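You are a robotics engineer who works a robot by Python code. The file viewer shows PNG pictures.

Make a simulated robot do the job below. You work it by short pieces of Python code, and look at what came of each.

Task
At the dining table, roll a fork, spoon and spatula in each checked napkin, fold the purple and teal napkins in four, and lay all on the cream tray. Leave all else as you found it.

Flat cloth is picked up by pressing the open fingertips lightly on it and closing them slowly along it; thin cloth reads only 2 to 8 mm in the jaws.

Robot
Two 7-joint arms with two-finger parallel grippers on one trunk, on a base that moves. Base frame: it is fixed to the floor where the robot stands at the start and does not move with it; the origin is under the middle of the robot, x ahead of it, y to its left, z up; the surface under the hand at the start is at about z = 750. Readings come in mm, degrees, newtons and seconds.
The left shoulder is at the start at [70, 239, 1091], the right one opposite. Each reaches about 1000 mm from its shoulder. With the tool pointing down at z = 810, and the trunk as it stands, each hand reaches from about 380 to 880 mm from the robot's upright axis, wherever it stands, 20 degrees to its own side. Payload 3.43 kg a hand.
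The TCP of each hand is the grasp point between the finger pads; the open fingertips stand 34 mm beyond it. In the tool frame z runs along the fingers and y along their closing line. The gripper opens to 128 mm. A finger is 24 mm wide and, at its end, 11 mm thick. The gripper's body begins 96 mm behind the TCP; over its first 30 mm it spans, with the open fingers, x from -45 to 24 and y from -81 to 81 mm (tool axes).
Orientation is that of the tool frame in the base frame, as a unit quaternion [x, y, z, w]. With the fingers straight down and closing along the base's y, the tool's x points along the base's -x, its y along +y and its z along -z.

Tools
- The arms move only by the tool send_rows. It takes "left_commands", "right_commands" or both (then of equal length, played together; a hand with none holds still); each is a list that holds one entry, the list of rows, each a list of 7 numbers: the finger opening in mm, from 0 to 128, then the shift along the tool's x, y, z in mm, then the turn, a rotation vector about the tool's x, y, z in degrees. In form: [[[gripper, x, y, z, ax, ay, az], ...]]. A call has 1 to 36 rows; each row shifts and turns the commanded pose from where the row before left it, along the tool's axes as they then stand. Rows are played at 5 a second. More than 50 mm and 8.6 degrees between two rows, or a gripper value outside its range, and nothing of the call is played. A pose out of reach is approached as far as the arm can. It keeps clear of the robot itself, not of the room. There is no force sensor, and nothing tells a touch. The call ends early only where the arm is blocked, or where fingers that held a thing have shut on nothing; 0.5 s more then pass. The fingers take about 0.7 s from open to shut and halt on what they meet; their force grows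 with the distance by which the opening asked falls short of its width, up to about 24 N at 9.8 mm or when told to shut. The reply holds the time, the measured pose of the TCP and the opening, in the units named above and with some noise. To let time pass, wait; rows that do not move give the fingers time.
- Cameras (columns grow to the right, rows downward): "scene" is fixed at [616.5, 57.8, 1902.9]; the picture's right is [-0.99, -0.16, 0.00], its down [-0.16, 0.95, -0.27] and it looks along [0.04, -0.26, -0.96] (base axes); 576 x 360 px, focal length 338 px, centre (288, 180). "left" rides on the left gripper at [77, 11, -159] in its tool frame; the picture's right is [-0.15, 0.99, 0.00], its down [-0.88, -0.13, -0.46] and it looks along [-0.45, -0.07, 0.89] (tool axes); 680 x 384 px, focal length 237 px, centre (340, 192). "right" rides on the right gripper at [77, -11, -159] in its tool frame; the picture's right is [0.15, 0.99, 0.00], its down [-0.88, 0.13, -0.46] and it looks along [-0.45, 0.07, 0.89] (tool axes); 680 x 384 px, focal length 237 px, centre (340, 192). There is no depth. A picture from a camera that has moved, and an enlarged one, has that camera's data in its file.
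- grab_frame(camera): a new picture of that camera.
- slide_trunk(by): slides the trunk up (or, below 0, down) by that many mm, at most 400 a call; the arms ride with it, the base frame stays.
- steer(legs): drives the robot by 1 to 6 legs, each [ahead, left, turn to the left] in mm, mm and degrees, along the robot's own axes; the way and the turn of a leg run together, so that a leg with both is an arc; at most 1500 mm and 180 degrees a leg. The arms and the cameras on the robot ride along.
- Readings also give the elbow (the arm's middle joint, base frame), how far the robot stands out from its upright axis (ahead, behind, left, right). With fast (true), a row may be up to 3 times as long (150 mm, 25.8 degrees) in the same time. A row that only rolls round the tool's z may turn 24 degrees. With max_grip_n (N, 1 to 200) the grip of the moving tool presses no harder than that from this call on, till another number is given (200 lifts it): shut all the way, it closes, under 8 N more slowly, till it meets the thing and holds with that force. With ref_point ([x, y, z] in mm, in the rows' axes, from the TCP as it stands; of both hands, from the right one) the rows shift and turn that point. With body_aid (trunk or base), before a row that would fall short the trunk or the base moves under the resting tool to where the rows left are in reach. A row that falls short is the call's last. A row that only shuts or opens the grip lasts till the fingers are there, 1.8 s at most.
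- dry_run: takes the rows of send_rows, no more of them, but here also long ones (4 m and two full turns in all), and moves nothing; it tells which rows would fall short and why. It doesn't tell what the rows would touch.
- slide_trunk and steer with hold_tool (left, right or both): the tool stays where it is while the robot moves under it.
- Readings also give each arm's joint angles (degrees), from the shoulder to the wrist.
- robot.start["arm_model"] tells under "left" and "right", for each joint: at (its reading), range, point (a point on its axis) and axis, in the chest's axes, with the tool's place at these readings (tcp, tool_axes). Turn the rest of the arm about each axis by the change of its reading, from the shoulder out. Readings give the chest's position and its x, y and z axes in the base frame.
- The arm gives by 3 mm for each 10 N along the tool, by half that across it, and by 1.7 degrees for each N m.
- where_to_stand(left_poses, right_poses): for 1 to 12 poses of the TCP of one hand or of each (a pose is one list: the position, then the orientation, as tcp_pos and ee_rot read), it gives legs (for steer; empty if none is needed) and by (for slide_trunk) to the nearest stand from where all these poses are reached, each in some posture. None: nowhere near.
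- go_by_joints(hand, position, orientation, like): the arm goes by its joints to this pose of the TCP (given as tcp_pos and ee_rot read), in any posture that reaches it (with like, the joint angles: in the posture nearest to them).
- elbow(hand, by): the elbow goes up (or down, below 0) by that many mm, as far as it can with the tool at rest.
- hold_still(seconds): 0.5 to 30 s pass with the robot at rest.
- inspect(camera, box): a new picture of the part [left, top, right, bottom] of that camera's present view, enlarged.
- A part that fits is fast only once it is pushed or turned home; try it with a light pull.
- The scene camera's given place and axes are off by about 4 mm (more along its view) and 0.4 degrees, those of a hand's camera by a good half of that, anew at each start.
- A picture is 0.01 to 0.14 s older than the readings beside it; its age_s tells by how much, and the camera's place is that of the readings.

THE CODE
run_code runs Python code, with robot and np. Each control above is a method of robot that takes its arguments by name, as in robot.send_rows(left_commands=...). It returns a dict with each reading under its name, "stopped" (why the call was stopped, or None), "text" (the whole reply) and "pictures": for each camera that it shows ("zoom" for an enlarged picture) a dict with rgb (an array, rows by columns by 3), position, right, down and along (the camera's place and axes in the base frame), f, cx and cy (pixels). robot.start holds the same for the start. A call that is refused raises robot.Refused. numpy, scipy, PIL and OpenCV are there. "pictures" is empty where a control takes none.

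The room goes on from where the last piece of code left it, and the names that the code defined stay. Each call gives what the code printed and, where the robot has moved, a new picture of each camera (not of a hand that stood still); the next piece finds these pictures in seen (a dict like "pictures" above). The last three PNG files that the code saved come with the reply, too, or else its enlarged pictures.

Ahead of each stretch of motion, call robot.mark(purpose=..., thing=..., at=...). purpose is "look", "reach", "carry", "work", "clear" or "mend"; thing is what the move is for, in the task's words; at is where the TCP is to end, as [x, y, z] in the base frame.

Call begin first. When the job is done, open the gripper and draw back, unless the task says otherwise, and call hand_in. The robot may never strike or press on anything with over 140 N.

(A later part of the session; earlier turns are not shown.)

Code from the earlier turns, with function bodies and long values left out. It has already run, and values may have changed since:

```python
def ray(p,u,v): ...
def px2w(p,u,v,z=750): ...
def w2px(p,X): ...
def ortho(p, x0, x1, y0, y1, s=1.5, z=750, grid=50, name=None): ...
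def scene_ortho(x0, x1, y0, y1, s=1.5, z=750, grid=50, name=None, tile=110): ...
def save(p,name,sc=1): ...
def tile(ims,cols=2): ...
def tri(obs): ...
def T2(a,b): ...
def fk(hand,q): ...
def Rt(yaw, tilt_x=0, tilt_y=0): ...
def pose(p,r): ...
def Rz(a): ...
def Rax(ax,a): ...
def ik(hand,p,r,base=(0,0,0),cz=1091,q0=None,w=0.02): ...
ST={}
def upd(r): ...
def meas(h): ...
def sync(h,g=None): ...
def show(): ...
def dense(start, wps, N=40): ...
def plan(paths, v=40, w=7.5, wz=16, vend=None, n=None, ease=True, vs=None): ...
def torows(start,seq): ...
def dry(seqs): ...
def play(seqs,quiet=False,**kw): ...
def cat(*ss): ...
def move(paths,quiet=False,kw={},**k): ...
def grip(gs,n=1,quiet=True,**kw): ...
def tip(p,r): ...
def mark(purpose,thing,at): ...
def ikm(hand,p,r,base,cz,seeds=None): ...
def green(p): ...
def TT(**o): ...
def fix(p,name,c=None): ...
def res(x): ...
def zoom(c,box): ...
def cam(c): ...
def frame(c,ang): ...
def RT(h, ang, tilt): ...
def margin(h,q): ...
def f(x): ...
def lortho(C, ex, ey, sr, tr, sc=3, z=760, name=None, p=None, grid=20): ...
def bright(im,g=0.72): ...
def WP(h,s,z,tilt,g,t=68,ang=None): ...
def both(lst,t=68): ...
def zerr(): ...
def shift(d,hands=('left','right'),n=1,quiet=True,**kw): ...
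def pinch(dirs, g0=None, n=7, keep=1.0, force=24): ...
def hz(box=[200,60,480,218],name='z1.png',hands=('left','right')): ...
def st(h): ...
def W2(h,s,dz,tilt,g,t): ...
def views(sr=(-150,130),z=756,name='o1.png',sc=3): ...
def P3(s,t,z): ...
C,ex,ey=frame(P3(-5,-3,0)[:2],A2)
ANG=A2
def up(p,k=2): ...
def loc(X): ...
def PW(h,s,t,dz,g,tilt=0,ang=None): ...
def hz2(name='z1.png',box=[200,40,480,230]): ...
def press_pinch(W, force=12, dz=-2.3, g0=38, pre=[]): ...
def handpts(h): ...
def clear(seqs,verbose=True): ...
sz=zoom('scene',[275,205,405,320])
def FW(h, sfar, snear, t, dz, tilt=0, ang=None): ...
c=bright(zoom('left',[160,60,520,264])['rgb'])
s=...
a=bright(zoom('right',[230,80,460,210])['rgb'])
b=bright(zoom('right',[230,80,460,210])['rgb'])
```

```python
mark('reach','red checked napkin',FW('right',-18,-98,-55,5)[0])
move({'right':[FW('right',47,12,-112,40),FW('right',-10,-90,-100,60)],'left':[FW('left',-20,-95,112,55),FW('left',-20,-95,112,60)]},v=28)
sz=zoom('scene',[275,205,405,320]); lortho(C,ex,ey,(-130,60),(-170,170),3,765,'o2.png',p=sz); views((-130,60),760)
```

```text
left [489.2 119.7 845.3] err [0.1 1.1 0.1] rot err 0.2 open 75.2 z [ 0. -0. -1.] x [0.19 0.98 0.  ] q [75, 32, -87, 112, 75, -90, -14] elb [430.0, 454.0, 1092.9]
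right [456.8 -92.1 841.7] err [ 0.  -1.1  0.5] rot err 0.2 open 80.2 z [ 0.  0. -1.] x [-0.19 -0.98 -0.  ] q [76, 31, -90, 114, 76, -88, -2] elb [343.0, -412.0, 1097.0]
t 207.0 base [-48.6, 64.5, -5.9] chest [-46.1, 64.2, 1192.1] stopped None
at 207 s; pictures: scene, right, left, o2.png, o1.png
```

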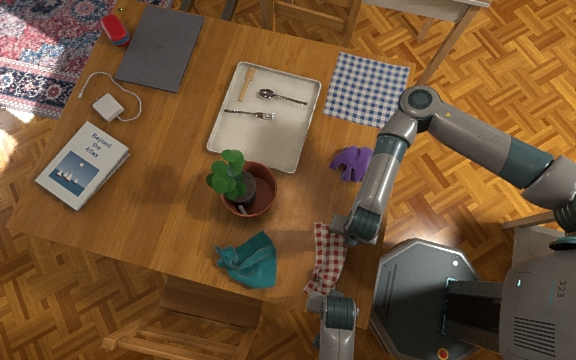

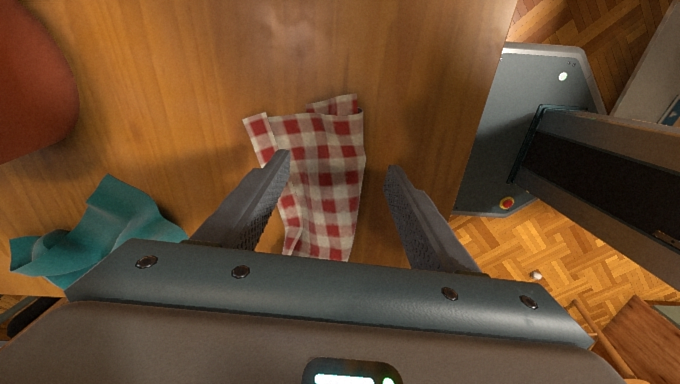

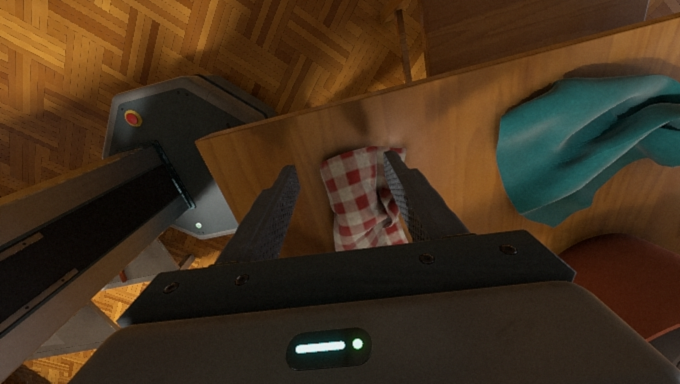

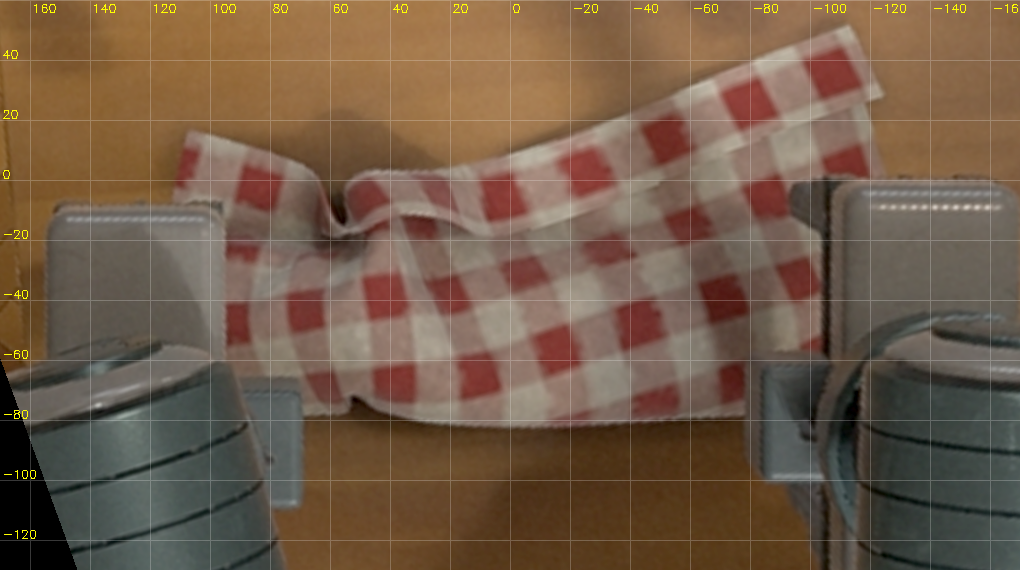

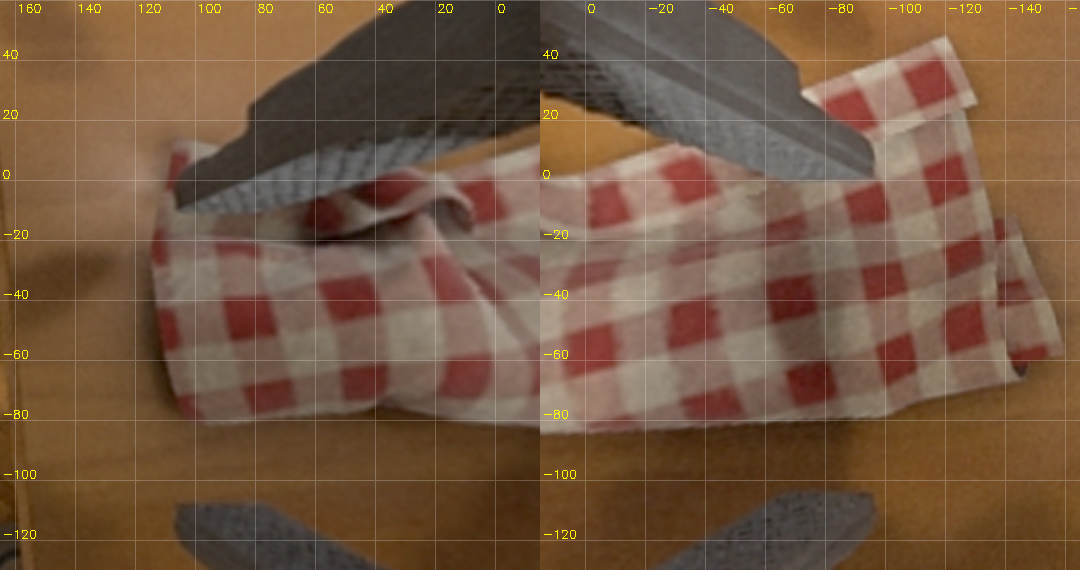

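```python
a=[bright(zoom('left',[240,90,460,260])['rgb']),bright(zoom('right',[200,70,460,260])['rgb'])]
r=upd(robot.hold_still(seconds=2)); print(r['time'])
b=[bright(zoom('left',[240,90,460,260])['rgb']),bright(zoom('right',[200,70,460,260])['rgb'])]
save(tile(a+b),'z1.png')
```

```text
209.0
at 209 s; pictures: scene, z1.png
```

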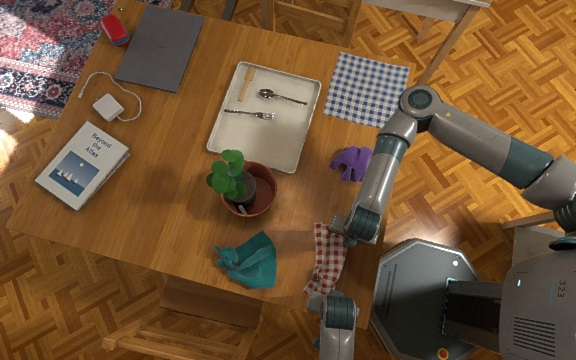

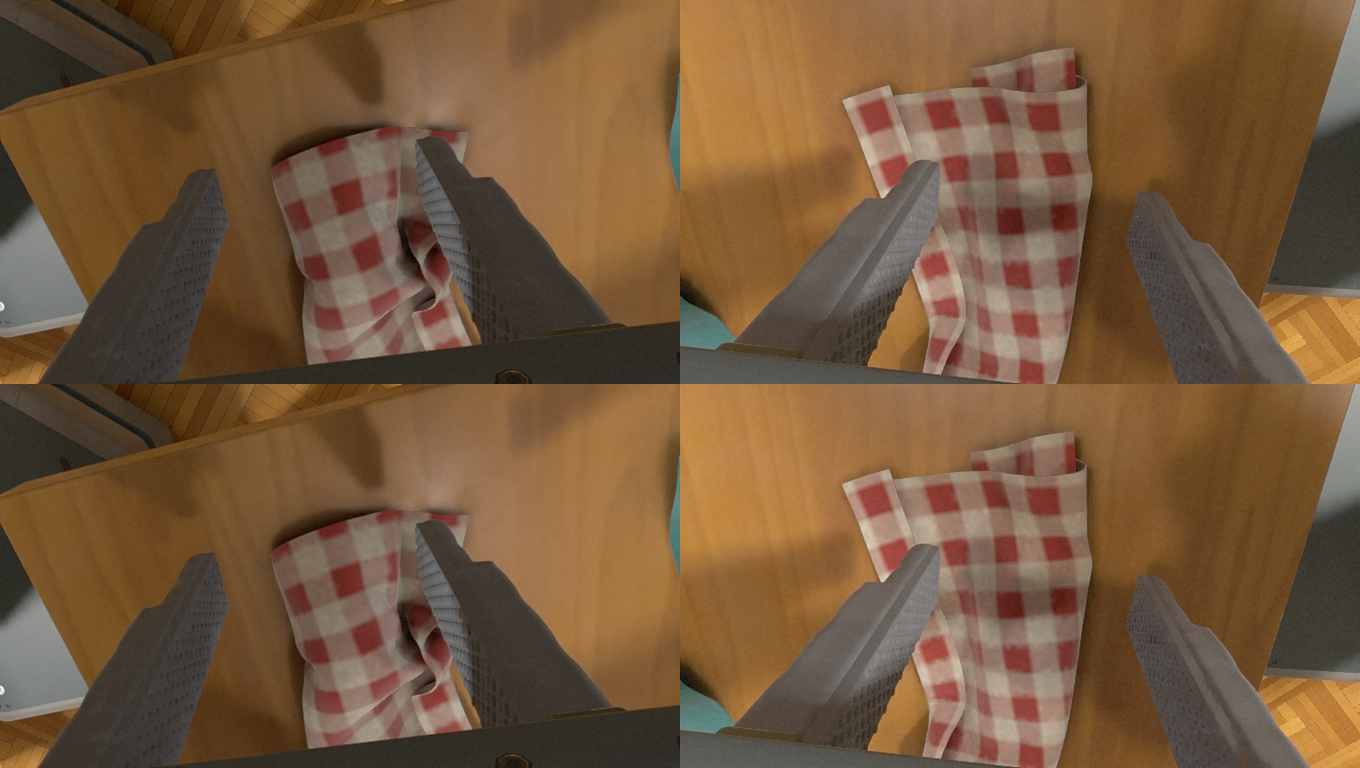

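```python
move({'left':[FW('left',-20,-92,84,35),FW('left',-20,-90,84,5.5)],'right':[FW('right',-13,-92,-58,38),FW('right',-13,-91,-56,5.5)]},vs=[25,9],quiet=True); print(zerr())
seq={'left':[PW('left',-55+0*i,84,5.5,g) for i,g in enumerate((66,60,55,50,45,40,36,30,30))],'right':[PW('right',-52,-56,5.5,g) for g in (72,65,58,52,46,40,36,30,30)]}
play(seq,max_grip_n=4); print(zerr())
hz2(box=[180,40,500,250])
```

```text
{'left': (np.float64(757.2), np.float64(0.5)), 'right': (np.float64(753.4), np.float64(0.7))}
left [486.6  91.6 791.2] err [0.2 0.9 0.5] rot err 0.2 open 29.0 z [ 0.  0. -1.] x [0.19 0.98 0.  ] q [70, 27, -90, 108, 70, -87, -14] elb [431.0, 424.0, 1059.0]
right [462.7 -48.4 787.5] err [-0.4 -1.   0.8] rot err 0.4 open 36.3 z [ 0.  0. -1.] x [-0.19 -0.98 -0.  ] q [71, 25, -92, 108, 70, -86, -1] elb [356.0, -370.0, 1060.0]
t 216.5 base [-48.6, 64.5, -5.9] chest [-46.1, 64.3, 1192.1] stopped None
{'left': (np.float64(757.2), np.float64(0.5)), 'right': (np.float64(753.5), np.float64(0.8))}
at 217 s; pictures: scene, right, left, z1.png
```

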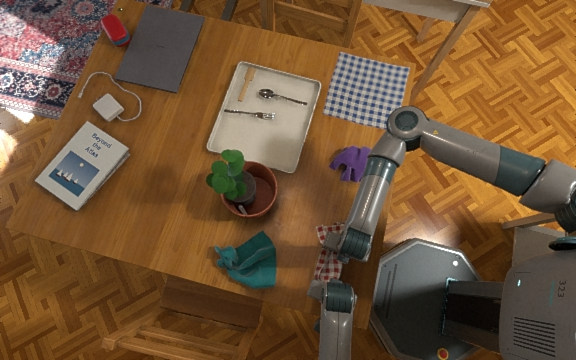

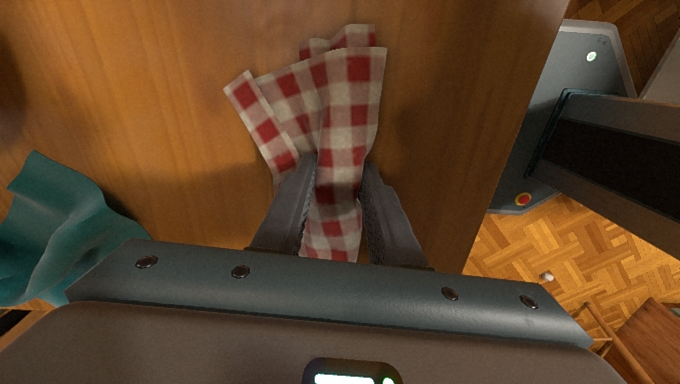

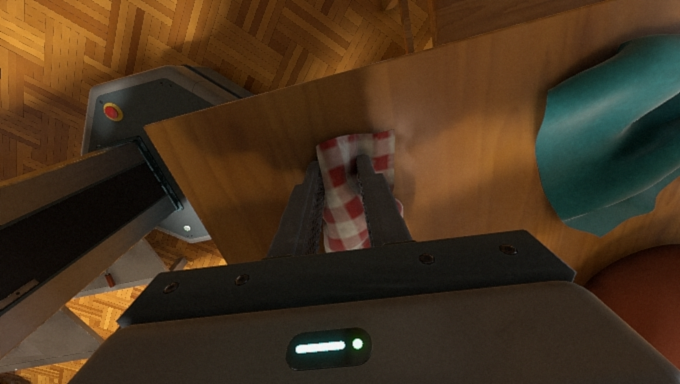

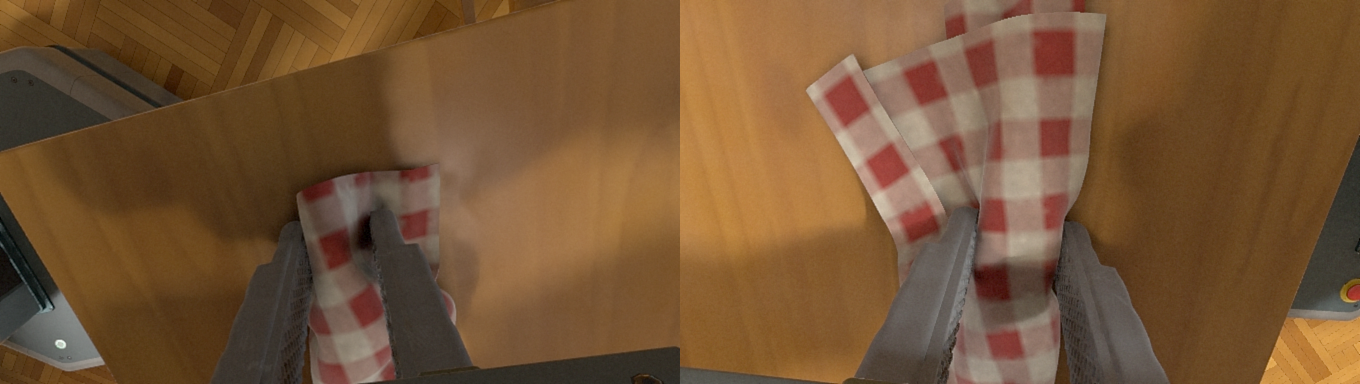

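```python
play({'left':[PW('left',-55,84,5.5,g) for g in (25,20,15,10,6,6,6)],'right':[PW('right',-52,-56,5.5,24) for g in range(7)]},max_grip_n=4)
a=bright(zoom('left',[180,40,500,250])['rgb'])
move({'left':[PW('left',-55,106,7,6)]},v=6)
b=bright(zoom('left',[180,40,500,250])['rgb'])
save(tile([a,b]),'z1.png')
sz=zoom('scene',[275,205,405,320]); lortho(C,ex,ey,(-130,60),(-170,170),3,765,'o2.png',p=sz);
```

```text
left [486.1  91.7 791.3] err [-0.3  1.   0.6] rot err 0.1 open 16.5 z [-0.  0. -1.] x [0.19 0.98 0.  ] q [70, 27, -90, 107, 70, -87, -14] elb [431.0, 424.0, 1059.0]
right [462.7 -48.4 787.5] err [-0.4 -1.   0.8] rot err 0.4 open 35.6 z [ 0.  0. -1.] x [-0.19 -0.98 -0.  ] q [71, 25, -92, 108, 70, -86, -1] elb [356.0, -370.0, 1060.0]
t 219.1 base [-48.6, 64.5, -5.9] chest [-46.1, 64.3, 1192.1] stopped None
left [490.2 112.6 793.1] err [-0.3  0.3  0.9] rot err 0.2 open 14.9 z [-0.  0. -1.] x [ 0.19  0.98 -0.  ] q [71, 30, -90, 108, 71, -86, -16] elb [426.0, 444.0, 1066.0]
right [462.6 -47.3 787.7] err [-0.5  0.1  1. ] rot err 0.5 open 34.3 z [ 0.    0.01 -1.  ] x [-0.19 -0.98 -0.01] q [71, 25, -92, 108, 70, -85, -1] elb [357.0, -369.0, 1062.0]
t 220.9 base [-48.6, 64.5, -5.9] chest [-46.2, 64.4, 1191.2] stopped None
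at 221 s; pictures: scene, left, z1.png, o2.png
```

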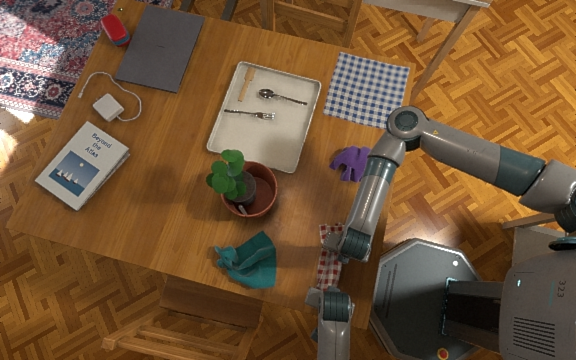

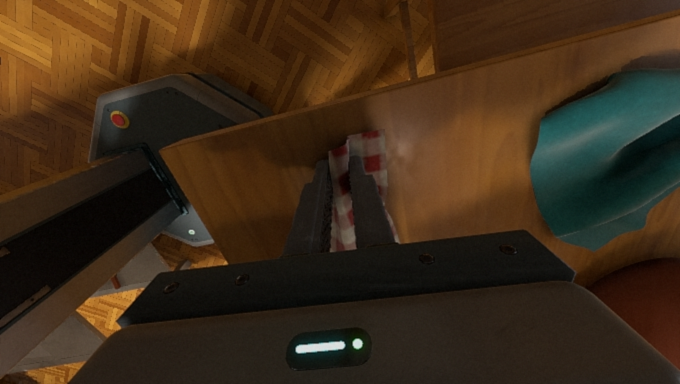

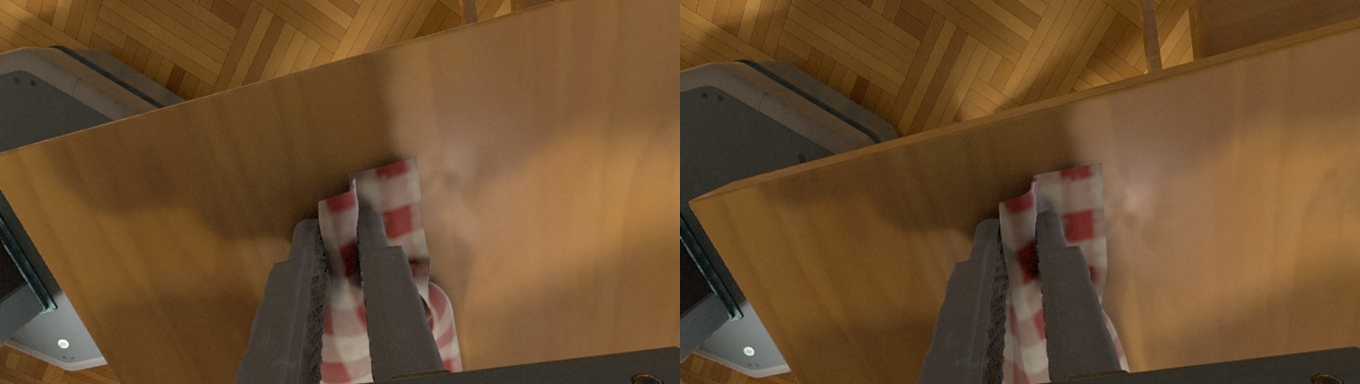

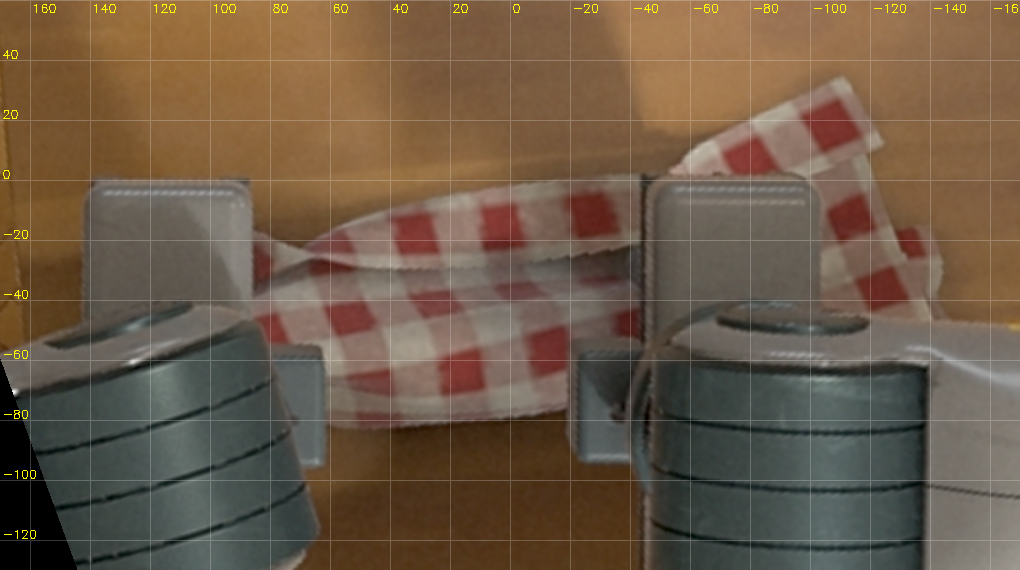

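```python
mark('work','red checked napkin',PW('right',-75,-56,60,20,-20)[0])
s=plan({'left':[PW('left',-55,106,7,0),PW('left',-60,106,30,0,-5),PW('left',-75,106,60,0,-20)],'right':[PW('right',-52,-56,7,10),PW('right',-57,-56,30,10,-5),PW('right',-75,-56,60,10,-20)]},v=12)
clear(s); play(s,max_grip_n=7)
sz=zoom('scene',[285,205,395,320]); lortho(C,ex,ey,(-130,60),(-170,170),3,810,'o2.png',p=sz); hz2(box=[180,20,500,250])
```

```text
{'left': {'pot': 225, 'leaves': 230, 'body_z': 138}, 'right': {'pot': 151, 'leaves': 192, 'body_z': 135}}
left [482.5 113.8 843.9] err [ 0.2 -0.   0.8] rot err 0.3 open 10.6 z [-0.33  0.07 -0.94] x [0.19 0.98 0.  ] q [74, 26, -86, 96, 94, -97, -24] elb [442.0, 416.0, 1087.0]
right [451.7 -46.  839.9] err [-0.2 -0.7  0.8] rot err 0.1 open 36.0 z [-0.34  0.06 -0.94] x [-0.19 -0.98  0.  ] q [73, 23, -86, 97, 94, -93, -11] elb [368.0, -359.0, 1078.0]
t 222.7 base [-48.6, 64.5, -5.9] chest [-45.5, 64.1, 1191.2] stopped None
at 223 s; pictures: scene, right, left, o2.png, z1.png
```

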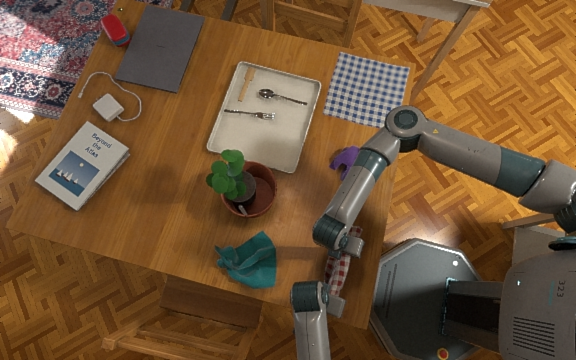

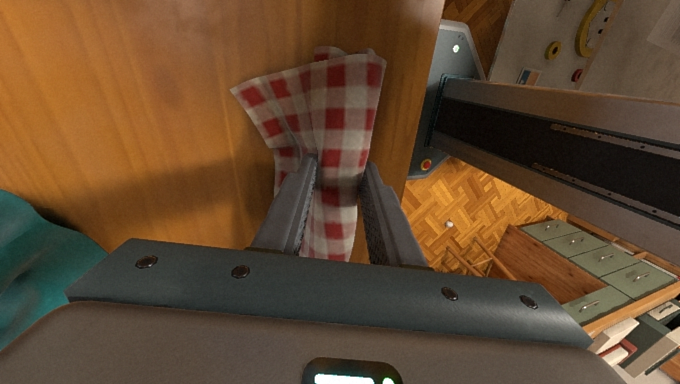

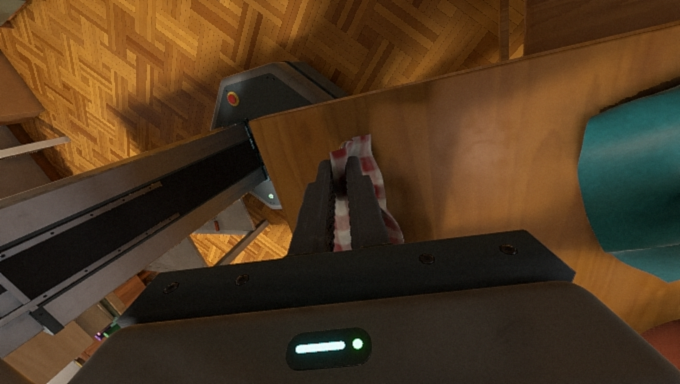

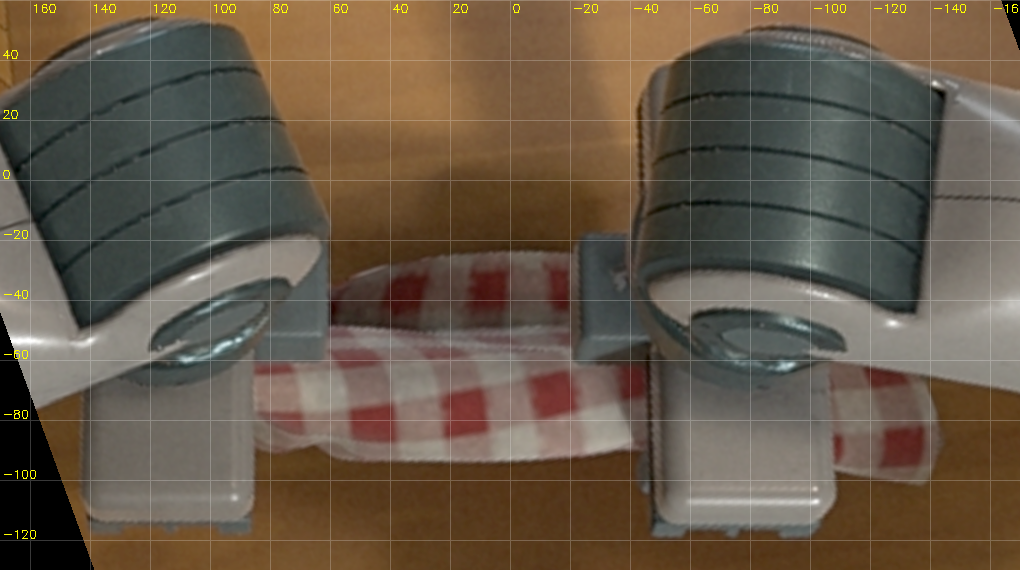

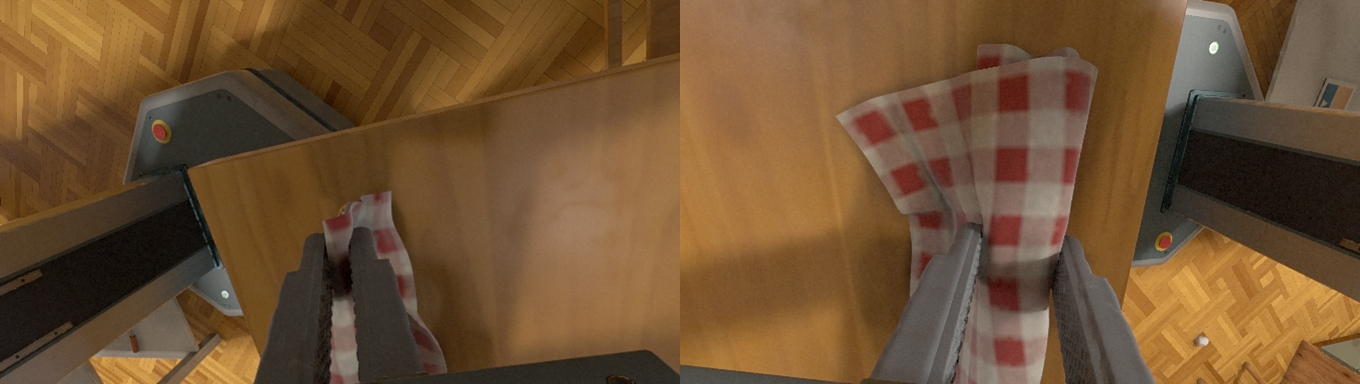

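```python
def PB(lst,tl=106,tr=-56,gl=0,gr=10): return {'left':[PW('left',s,tl,z,gl,t) for s,z,t in lst],'right':[PW('right',s,tr,z,gr,t) for s,z,t in lst]}
s=plan(PB([(-105,72,-38),(-130,68,-52)]),v=14); c=clear(s); d=dry(s)
assert 'every row' in d['text'] and c['right']['pot']>10
play(s)
sz=zoom('scene',[285,205,405,320]); lortho(C,ex,ey,(-190,0),(-170,170),3,810,'o2.png',p=sz); hz2(box=[180,20,500,250])
```

```text
{'left': {'pot': 192, 'leaves': 169, 'body_z': 83}, 'right': {'pot': 114, 'leaves': 116, 'body_z': 79}}
DRY: every row is in reach
left [443.1 121.3 840.3] err [-0.  -0.   0.2] rot err 0.1 open 10.6 z [-0.77  0.15 -0.62] x [0.19 0.98 0.  ] q [77, 19, -101, 76, 123, -105, -37] elb [456.0, 363.0, 1095.0]
right [412.4 -38.7 837. ] err [-0.4 -0.9  0.9] rot err 0.2 open 36.0 z [-0.77  0.15 -0.62] x [-0.19 -0.98 -0.  ] q [70, 18, -88, 78, 119, -103, -23] elb [372.0, -324.0, 1048.0]
t 224.6 base [-48.6, 64.5, -5.9] chest [-45.5, 64.2, 1192.6] stopped None
at 225 s; pictures: scene, right, left, o2.png, z1.png
```

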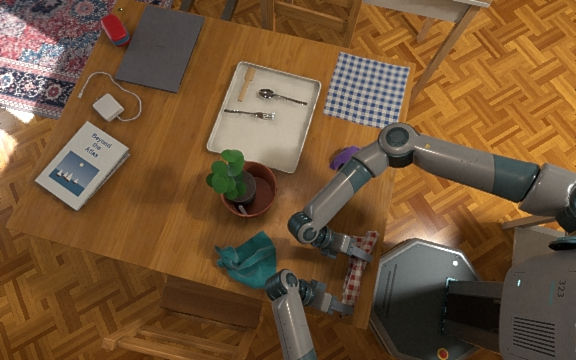

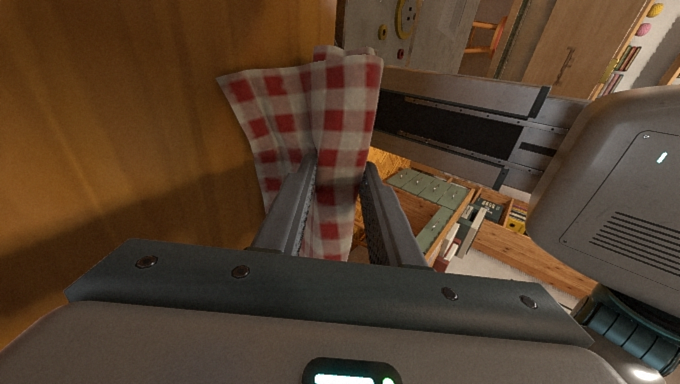

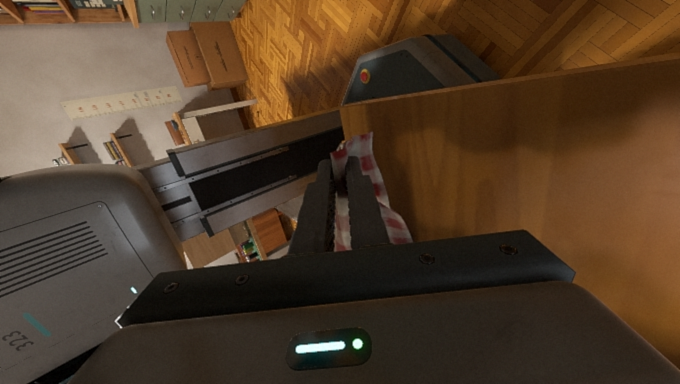

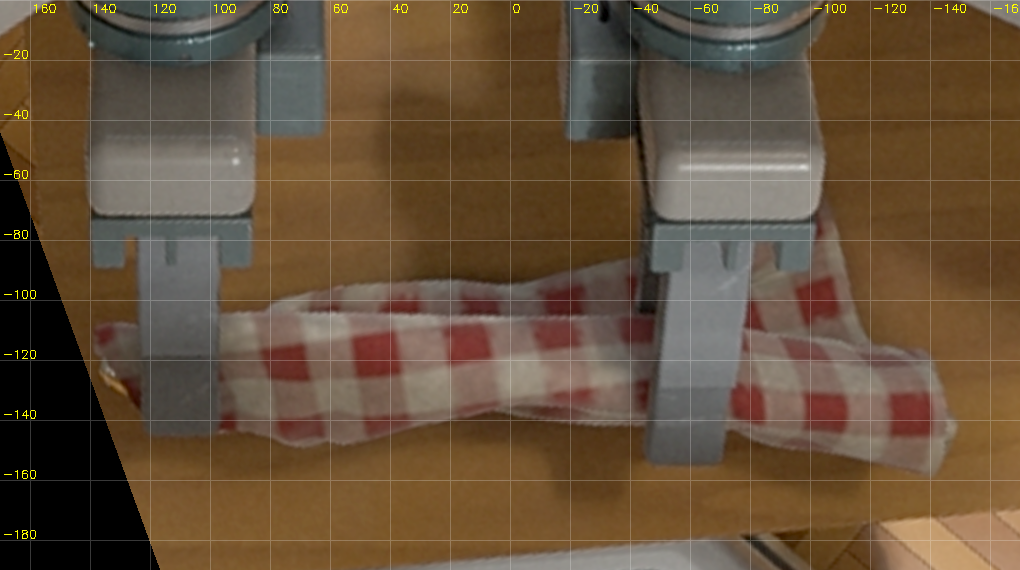

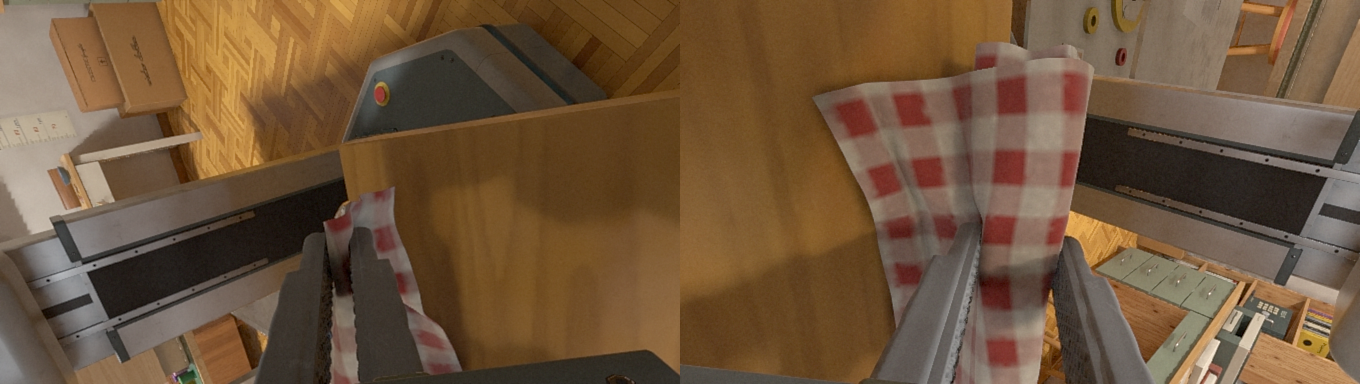

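```python
s=plan(PB([(-150,92,-56),(-160,100,-58)]),v=12); c=clear(s); d=dry(s)
assert 'every row' in d['text']
play(s)
sz=zoom('scene',[305,205,425,320]); lortho(C,ex,ey,(-220,-30),(-170,170),3,830,'o2.png',p=sz); hz2(box=[160,20,500,250])
pr_=zoom('right',[160,20,500,250])
```

```text
{'left': {'pot': 193, 'leaves': 170, 'body_z': 86}, 'right': {'pot': 116, 'leaves': 118, 'body_z': 82}}
DRY: every row is in reach
left [415.9 126.7 869.6] err [0.2 0.2 0.4] rot err 0.2 open 10.6 z [-0.83  0.16 -0.53] x [0.18 0.98 0.  ] q [80, 20, -104, 80, 131, -105, -34] elb [458.0, 372.0, 1112.0]
right [384.5 -33.5 866. ] err [-0.8 -0.9  0.8] rot err 0.2 open 35.6 z [-0.83  0.16 -0.53] x [-0.19 -0.98 -0.  ] q [69, 20, -87, 82, 125, -105, -18] elb [368.0, -333.0, 1046.0]
t 228.6 base [-48.6, 64.5, -5.9] chest [-45.5, 64.2, 1192.4] stopped None
at 229 s; pictures: scene, right, left, o2.png, z1.png
```

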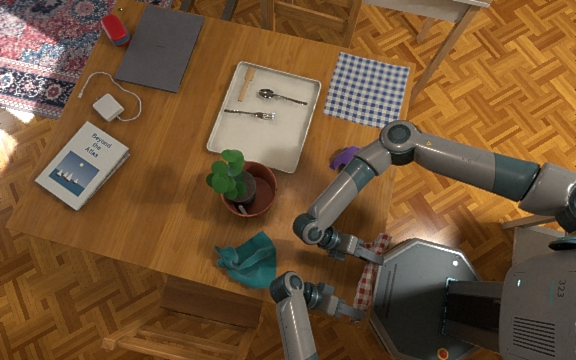

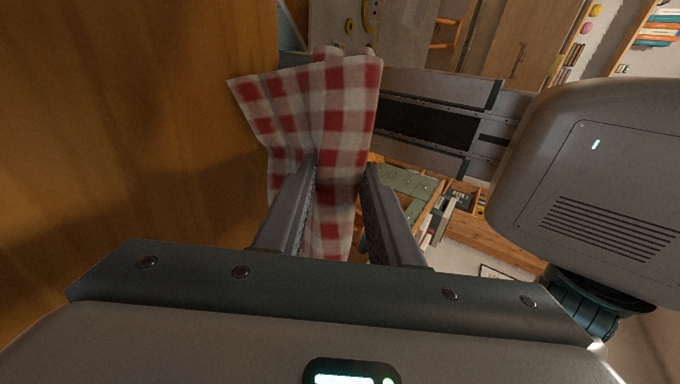

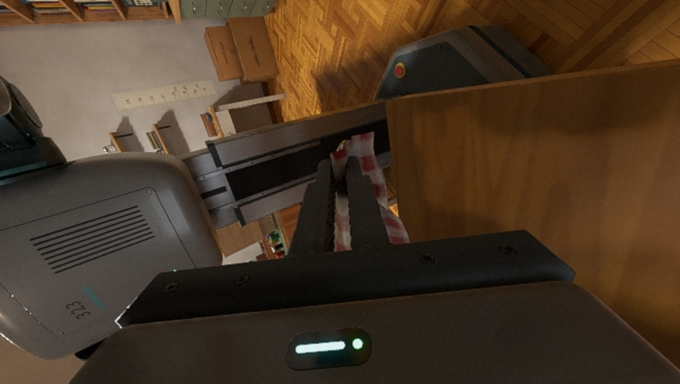

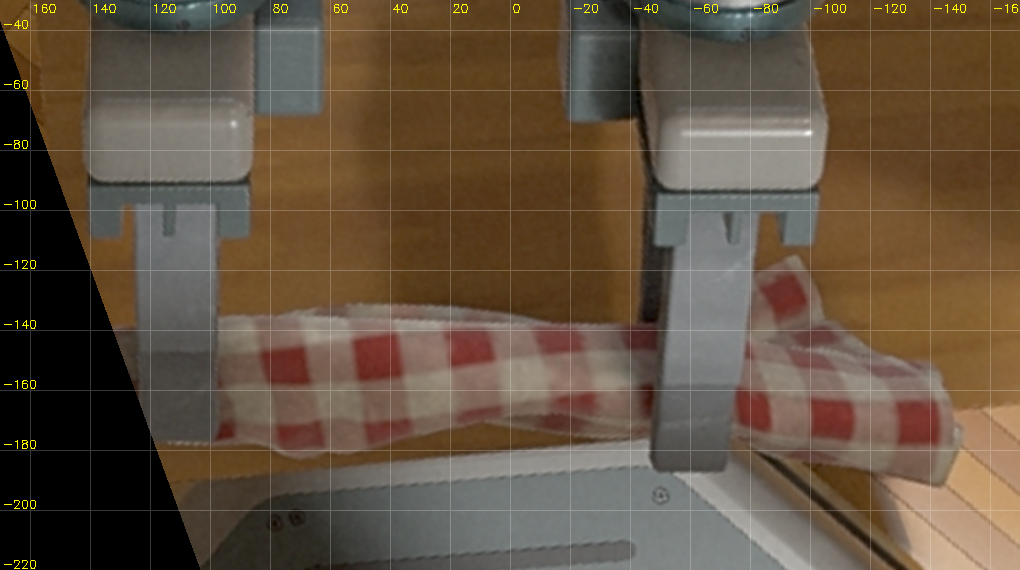

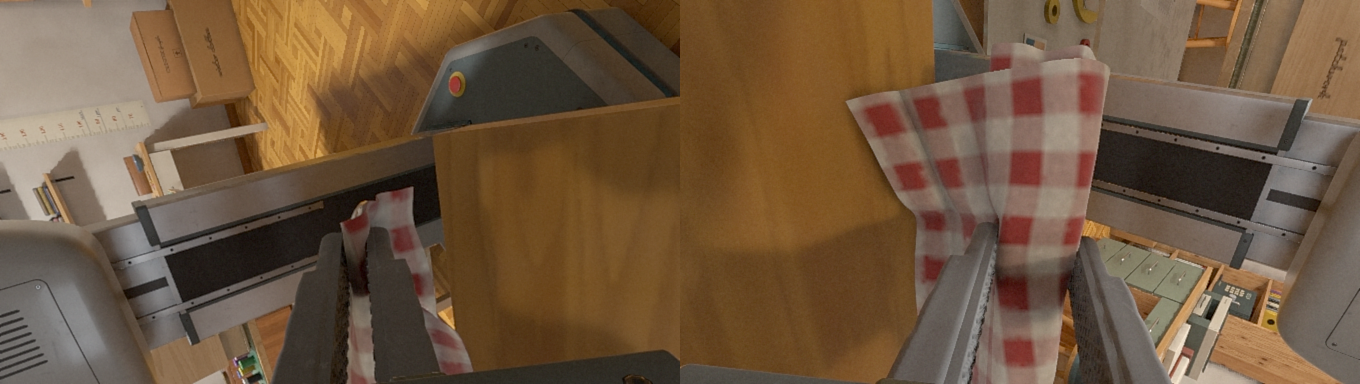

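```python
def invl(s,t,z): return P3(s,t,z)
uv=w2px(sz,invl(-115,-94,830)); X,e=tri([(sz,*uv),(pr_,846-680,101)]); print('corner',loc(X),e)
for u,v in [(916,212),(917,280),(905,90),(975,72)]:
    d=ray(pr_,u-680,v); o=pr_['position']
    print([loc(o+d*k) for k in (190,210,230,250,270)])
print([loc(px2w(sz,*w2px(sz,invl(-131,40,830)),z)) for z in (790,800,810)])
```

```text
corner [-131.7 -109.3  -10.6] [0.9 0.9]
[array([-116.8,  -73.3,   57.5]), array([-129.7,  -67.1,   43.5]), array([-142.7,  -60.9,   29.6]), array([-155.6,  -54.7,   15.7]), array([-168.5,  -48.4,    1.8])]
[array([-109.3,  -44.9,   66.8]), array([-121.4,  -35.7,   53.8]), array([-133.6,  -26.5,   40.9]), array([-145.7,  -17.3,   27.9]), array([-157.9,   -8.1,   15. ])]
[array([-119.3, -122. ,   47.4]), array([-132.5, -120.9,   32.5]), array([-145.7, -119.9,   17.5]), array([-158.9, -118.8,    2.5]), array([-172.1, -117.7,  -12.5])]
[array([-139. , -132.9,   67.1]), array([-154.2, -132.9,   54.2]), array([-169.5, -133. ,   41.3]), array([-184.8, -133. ,   28.4]), array([-200.1, -133.1,   15.5])]
[array([-138.8,   38.6,   40. ]), array([-136.8,   39. ,   50. ]), array([-134.9,   39.3,   60. ])]
at 229 s; pictures: none, as the robot has not moved
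```

```python
s=plan(PB([(-128,78,-56),(-95,48,-52),(-68,29,-46),(-45,20,-33),(-28,11,-16),(-20,6.5,-6)]),v=12); c=clear(s); d=dry(s)
assert 'every row' in d['text'] and c['right']['pot']>10
mark('work','red checked napkin',s['right'][-1][0]); play(s); print(zerr())
sz=zoom('scene',[275,205,395,320]); lortho(C,ex,ey,(-130,60),(-170,170),3,765,'o2.png',p=sz); hz2(box=[160,20,500,250])
```

```text
{'left': {'pot': 166, 'leaves': 139, 'body_z': 60}, 'right': {'pot': 68, 'leaves': 74, 'body_z': 56}}
DRY: every row is in reach
left [528.2 105.5 795.4] err [-0.1  0.5  3.9] rot err 0.3 open 12.2 z [-0.1   0.02 -0.99] x [0.19 0.98 0.  ] q [86, 24, -109, 96, 89, -72, -24] elb [457.0, 403.0, 1154.0]
right [497.5 -54.9 788.8] err [-0.5 -0.8  1.3] rot err 0.2 open 17.8 z [-0.1   0.02 -0.99] x [-0.19 -0.98 -0.  ] q [77, 23, -98, 97, 82, -80, -10] elb [374.0, -357.0, 1098.0]
t 238.0 base [-48.6, 64.5, -5.9] chest [-46.5, 64.3, 1191.1] stopped None
{'left': (np.float64(761.4), np.float64(3.9)), 'right': (np.float64(754.8), np.float64(1.3))}
at 238 s; pictures: scene, right, left, o2.png, z1.png
```

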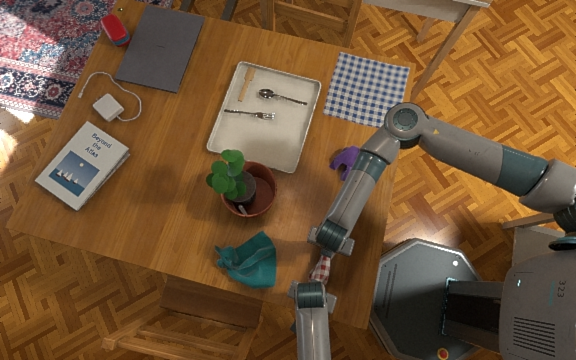

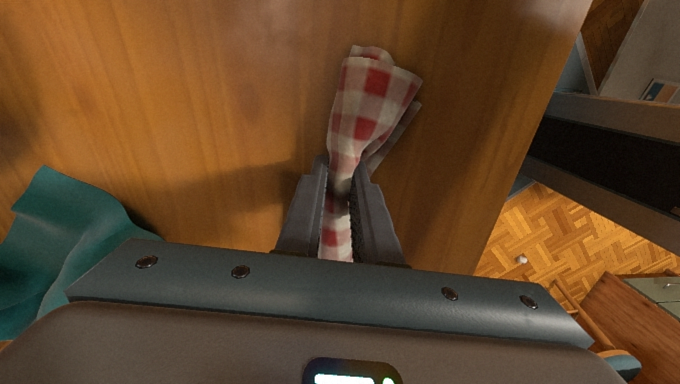

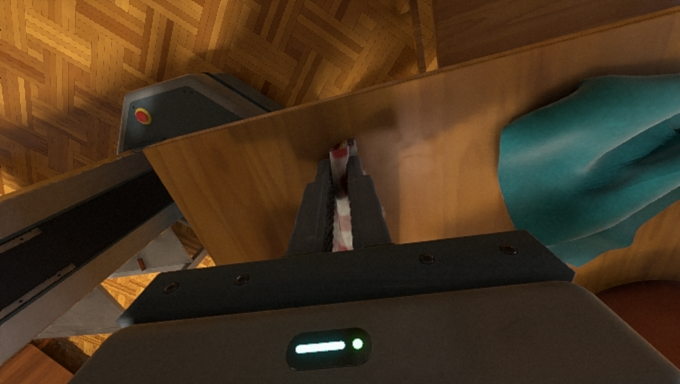

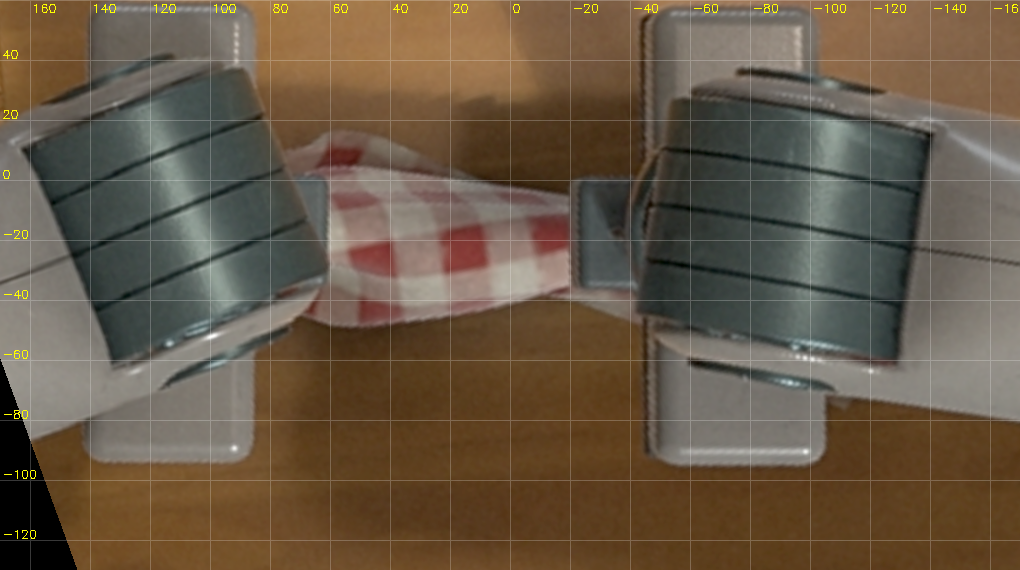

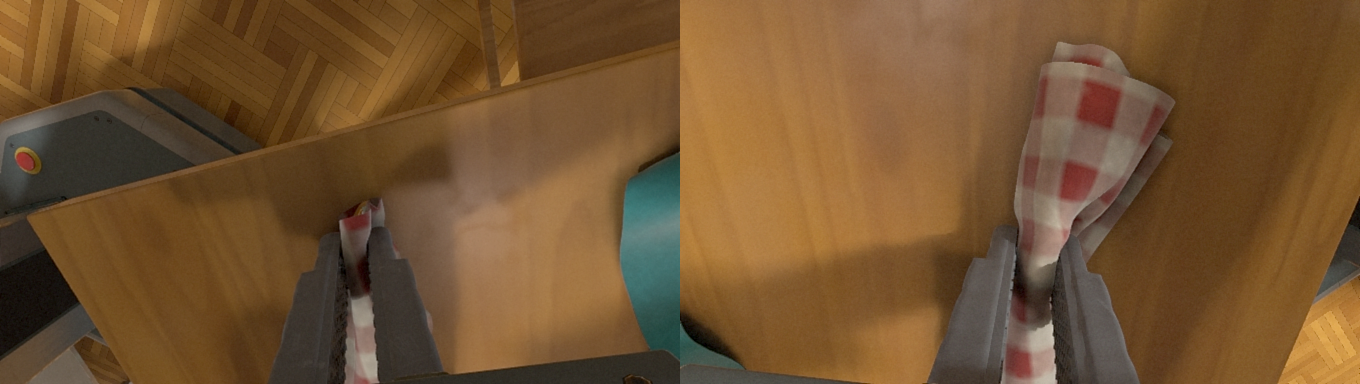

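```python
mark('clear','red checked napkin',PW('right',-40,-140,90,60)[0])
play(plan({'left':[PW('left',-20,106,9,52,-5)],'right':[PW('right',-20,-56,8,56,-5)]},n=4,ease=False),quiet=True)
move({'left':[PW('left',-20,108,50,60,0),PW('left',-30,175,95,70,0)],'right':[PW('right',-20,-58,50,62,0),PW('right',-30,-165,95,70,0)]},vs=[22,35])
sz=zoom('scene',[285,205,375,320]); lortho(C,ex,ey,(-110,70),(-170,170),3.5,765,'o2.png',p=sz); hz2(box=[230,120,450,270])
```

```text
left [528.4 176.  881. ] err [0.4 0.6 0.8] rot err 0.2 open 69.0 z [ 0.  0. -1.] x [0.18 0.98 0.  ] q [94, 37, -108, 110, 88, -75, -22] elb [427.0, 488.0, 1210.0]
right [ 464.1 -159.6  877. ] err [-0.2 -1.   0.8] rot err 0.3 open 70.6 z [-0.  0. -1.] x [-0.19 -0.98 -0.  ] q [85, 40, -96, 115, 82, -83, -9] elb [315.0, -463.0, 1157.0]
t 242.0 base [-48.6, 64.5, -5.9] chest [-46.1, 64.2, 1192.2] stopped None
at 242 s; pictures: scene, right, left, o2.png, z1.png
```

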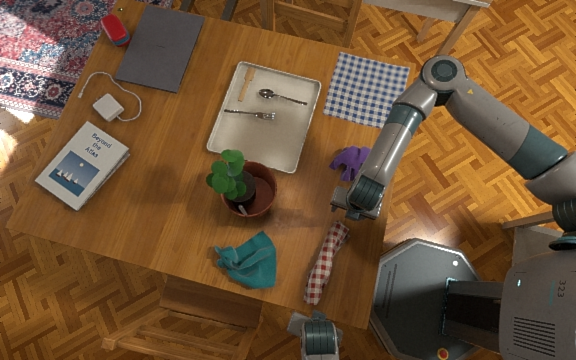

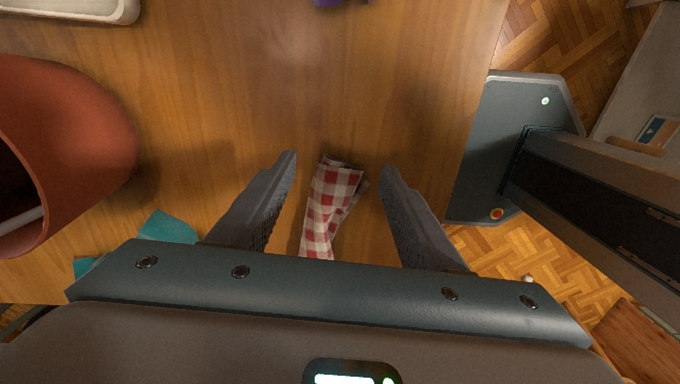

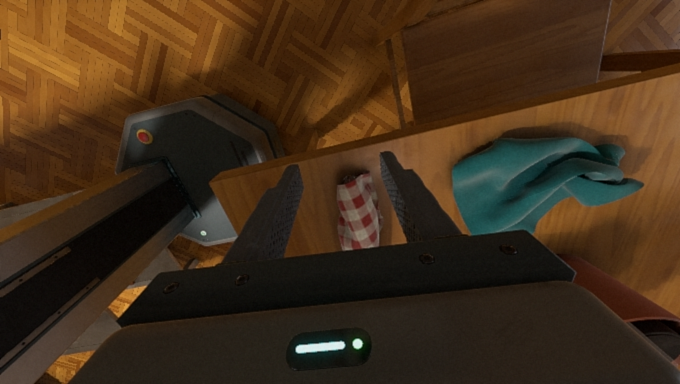

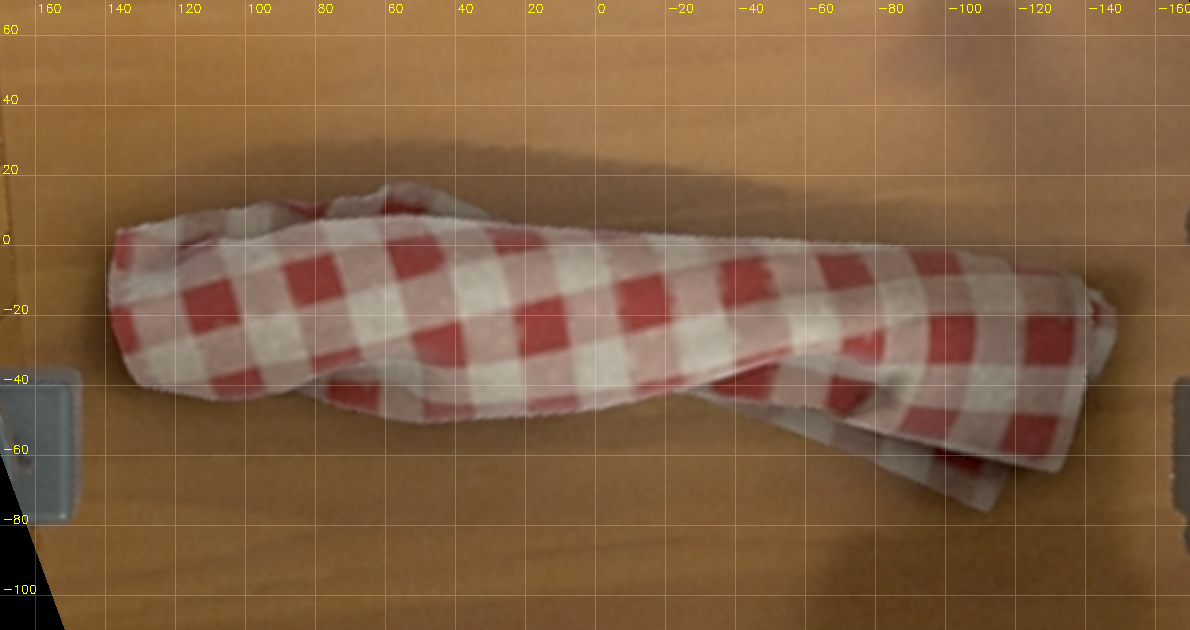

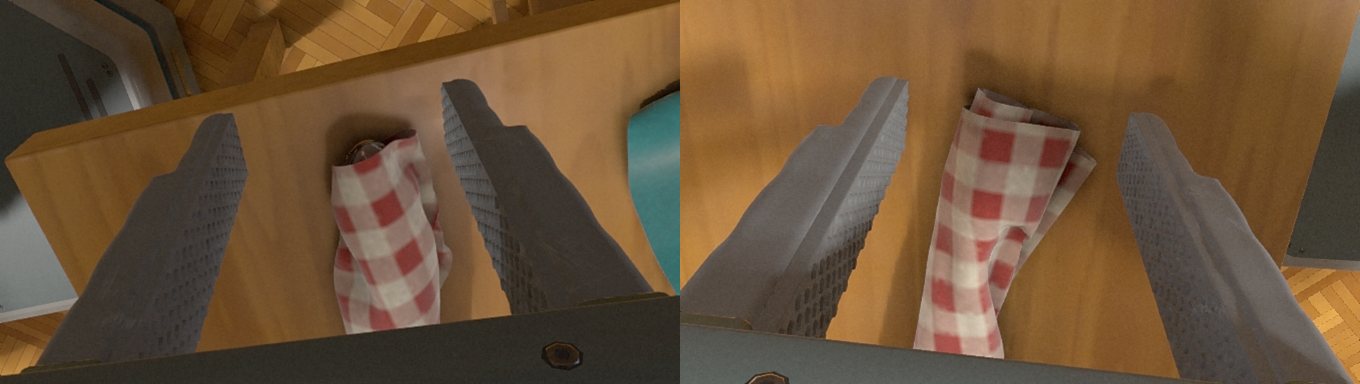

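```python
RED=dict(C=C.copy(),ex=ex.copy(),ey=ey.copy(),ANG=ANG)
mark('reach','spoon',[614,-555,900])
move({'left':[([420,300,950],Rt(84),60)],'right':[([490,-175,905],Rt(235),40)]},quiet=True)
b=np.array(ST['robot x, y, heading']); 
def leg(b0,b1): 
    d=Rz(-b0[2]).apply([b1[0]-b0[0],b1[1]-b0[1],0]); return [float(d[0]),float(d[1]),float(b1[2]-b0[2])]
m=(-20,-150,b[2]); e=(100,-330,b[2])
r=upd(robot.steer(legs=[leg(b,m),leg(m,e)])); print(r['text']); sync('left');sync('right')
```

```text
time: 248.1
left_tcp_pos: [568.2, -92.2, 950.7]
left_ee_rot: [0.741, 0.671, 0.002, 0.001]
left_opening: 60.1
left_joint angles: [103.9, 59.0, -107.8, 133.5, 90.8, -80.9, -16.6]
left_elbow: [468.0, 227.0, 1241.0]
right_tcp_pos: [638.8, -568.1, 906.2]
right_ee_rot: [-0.464, 0.886, 0.0, 0.002]
right_opening: 40.6
right_joint angles: [87.4, 40.2, -94.1, 111.0, 85.8, -85.1, 10.0]
right_elbow: [464.0, -860.0, 1174.0]
trunk travel left (down, up): [-672.0, 268.0]
robot x, y, heading: [97.8, -329.8, -6.0]
stands out: [630.0, 300.0, 670.0, 560.0]
chest position: [102.1, -328.7, 1191.4]
chest axes: [[0.9949, -0.1007, -0.0035], [0.1007, 0.9949, -0.0007], [0.0036, 0.0004, 1.0]]
at 248 s; pictures: scene, right, left
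```

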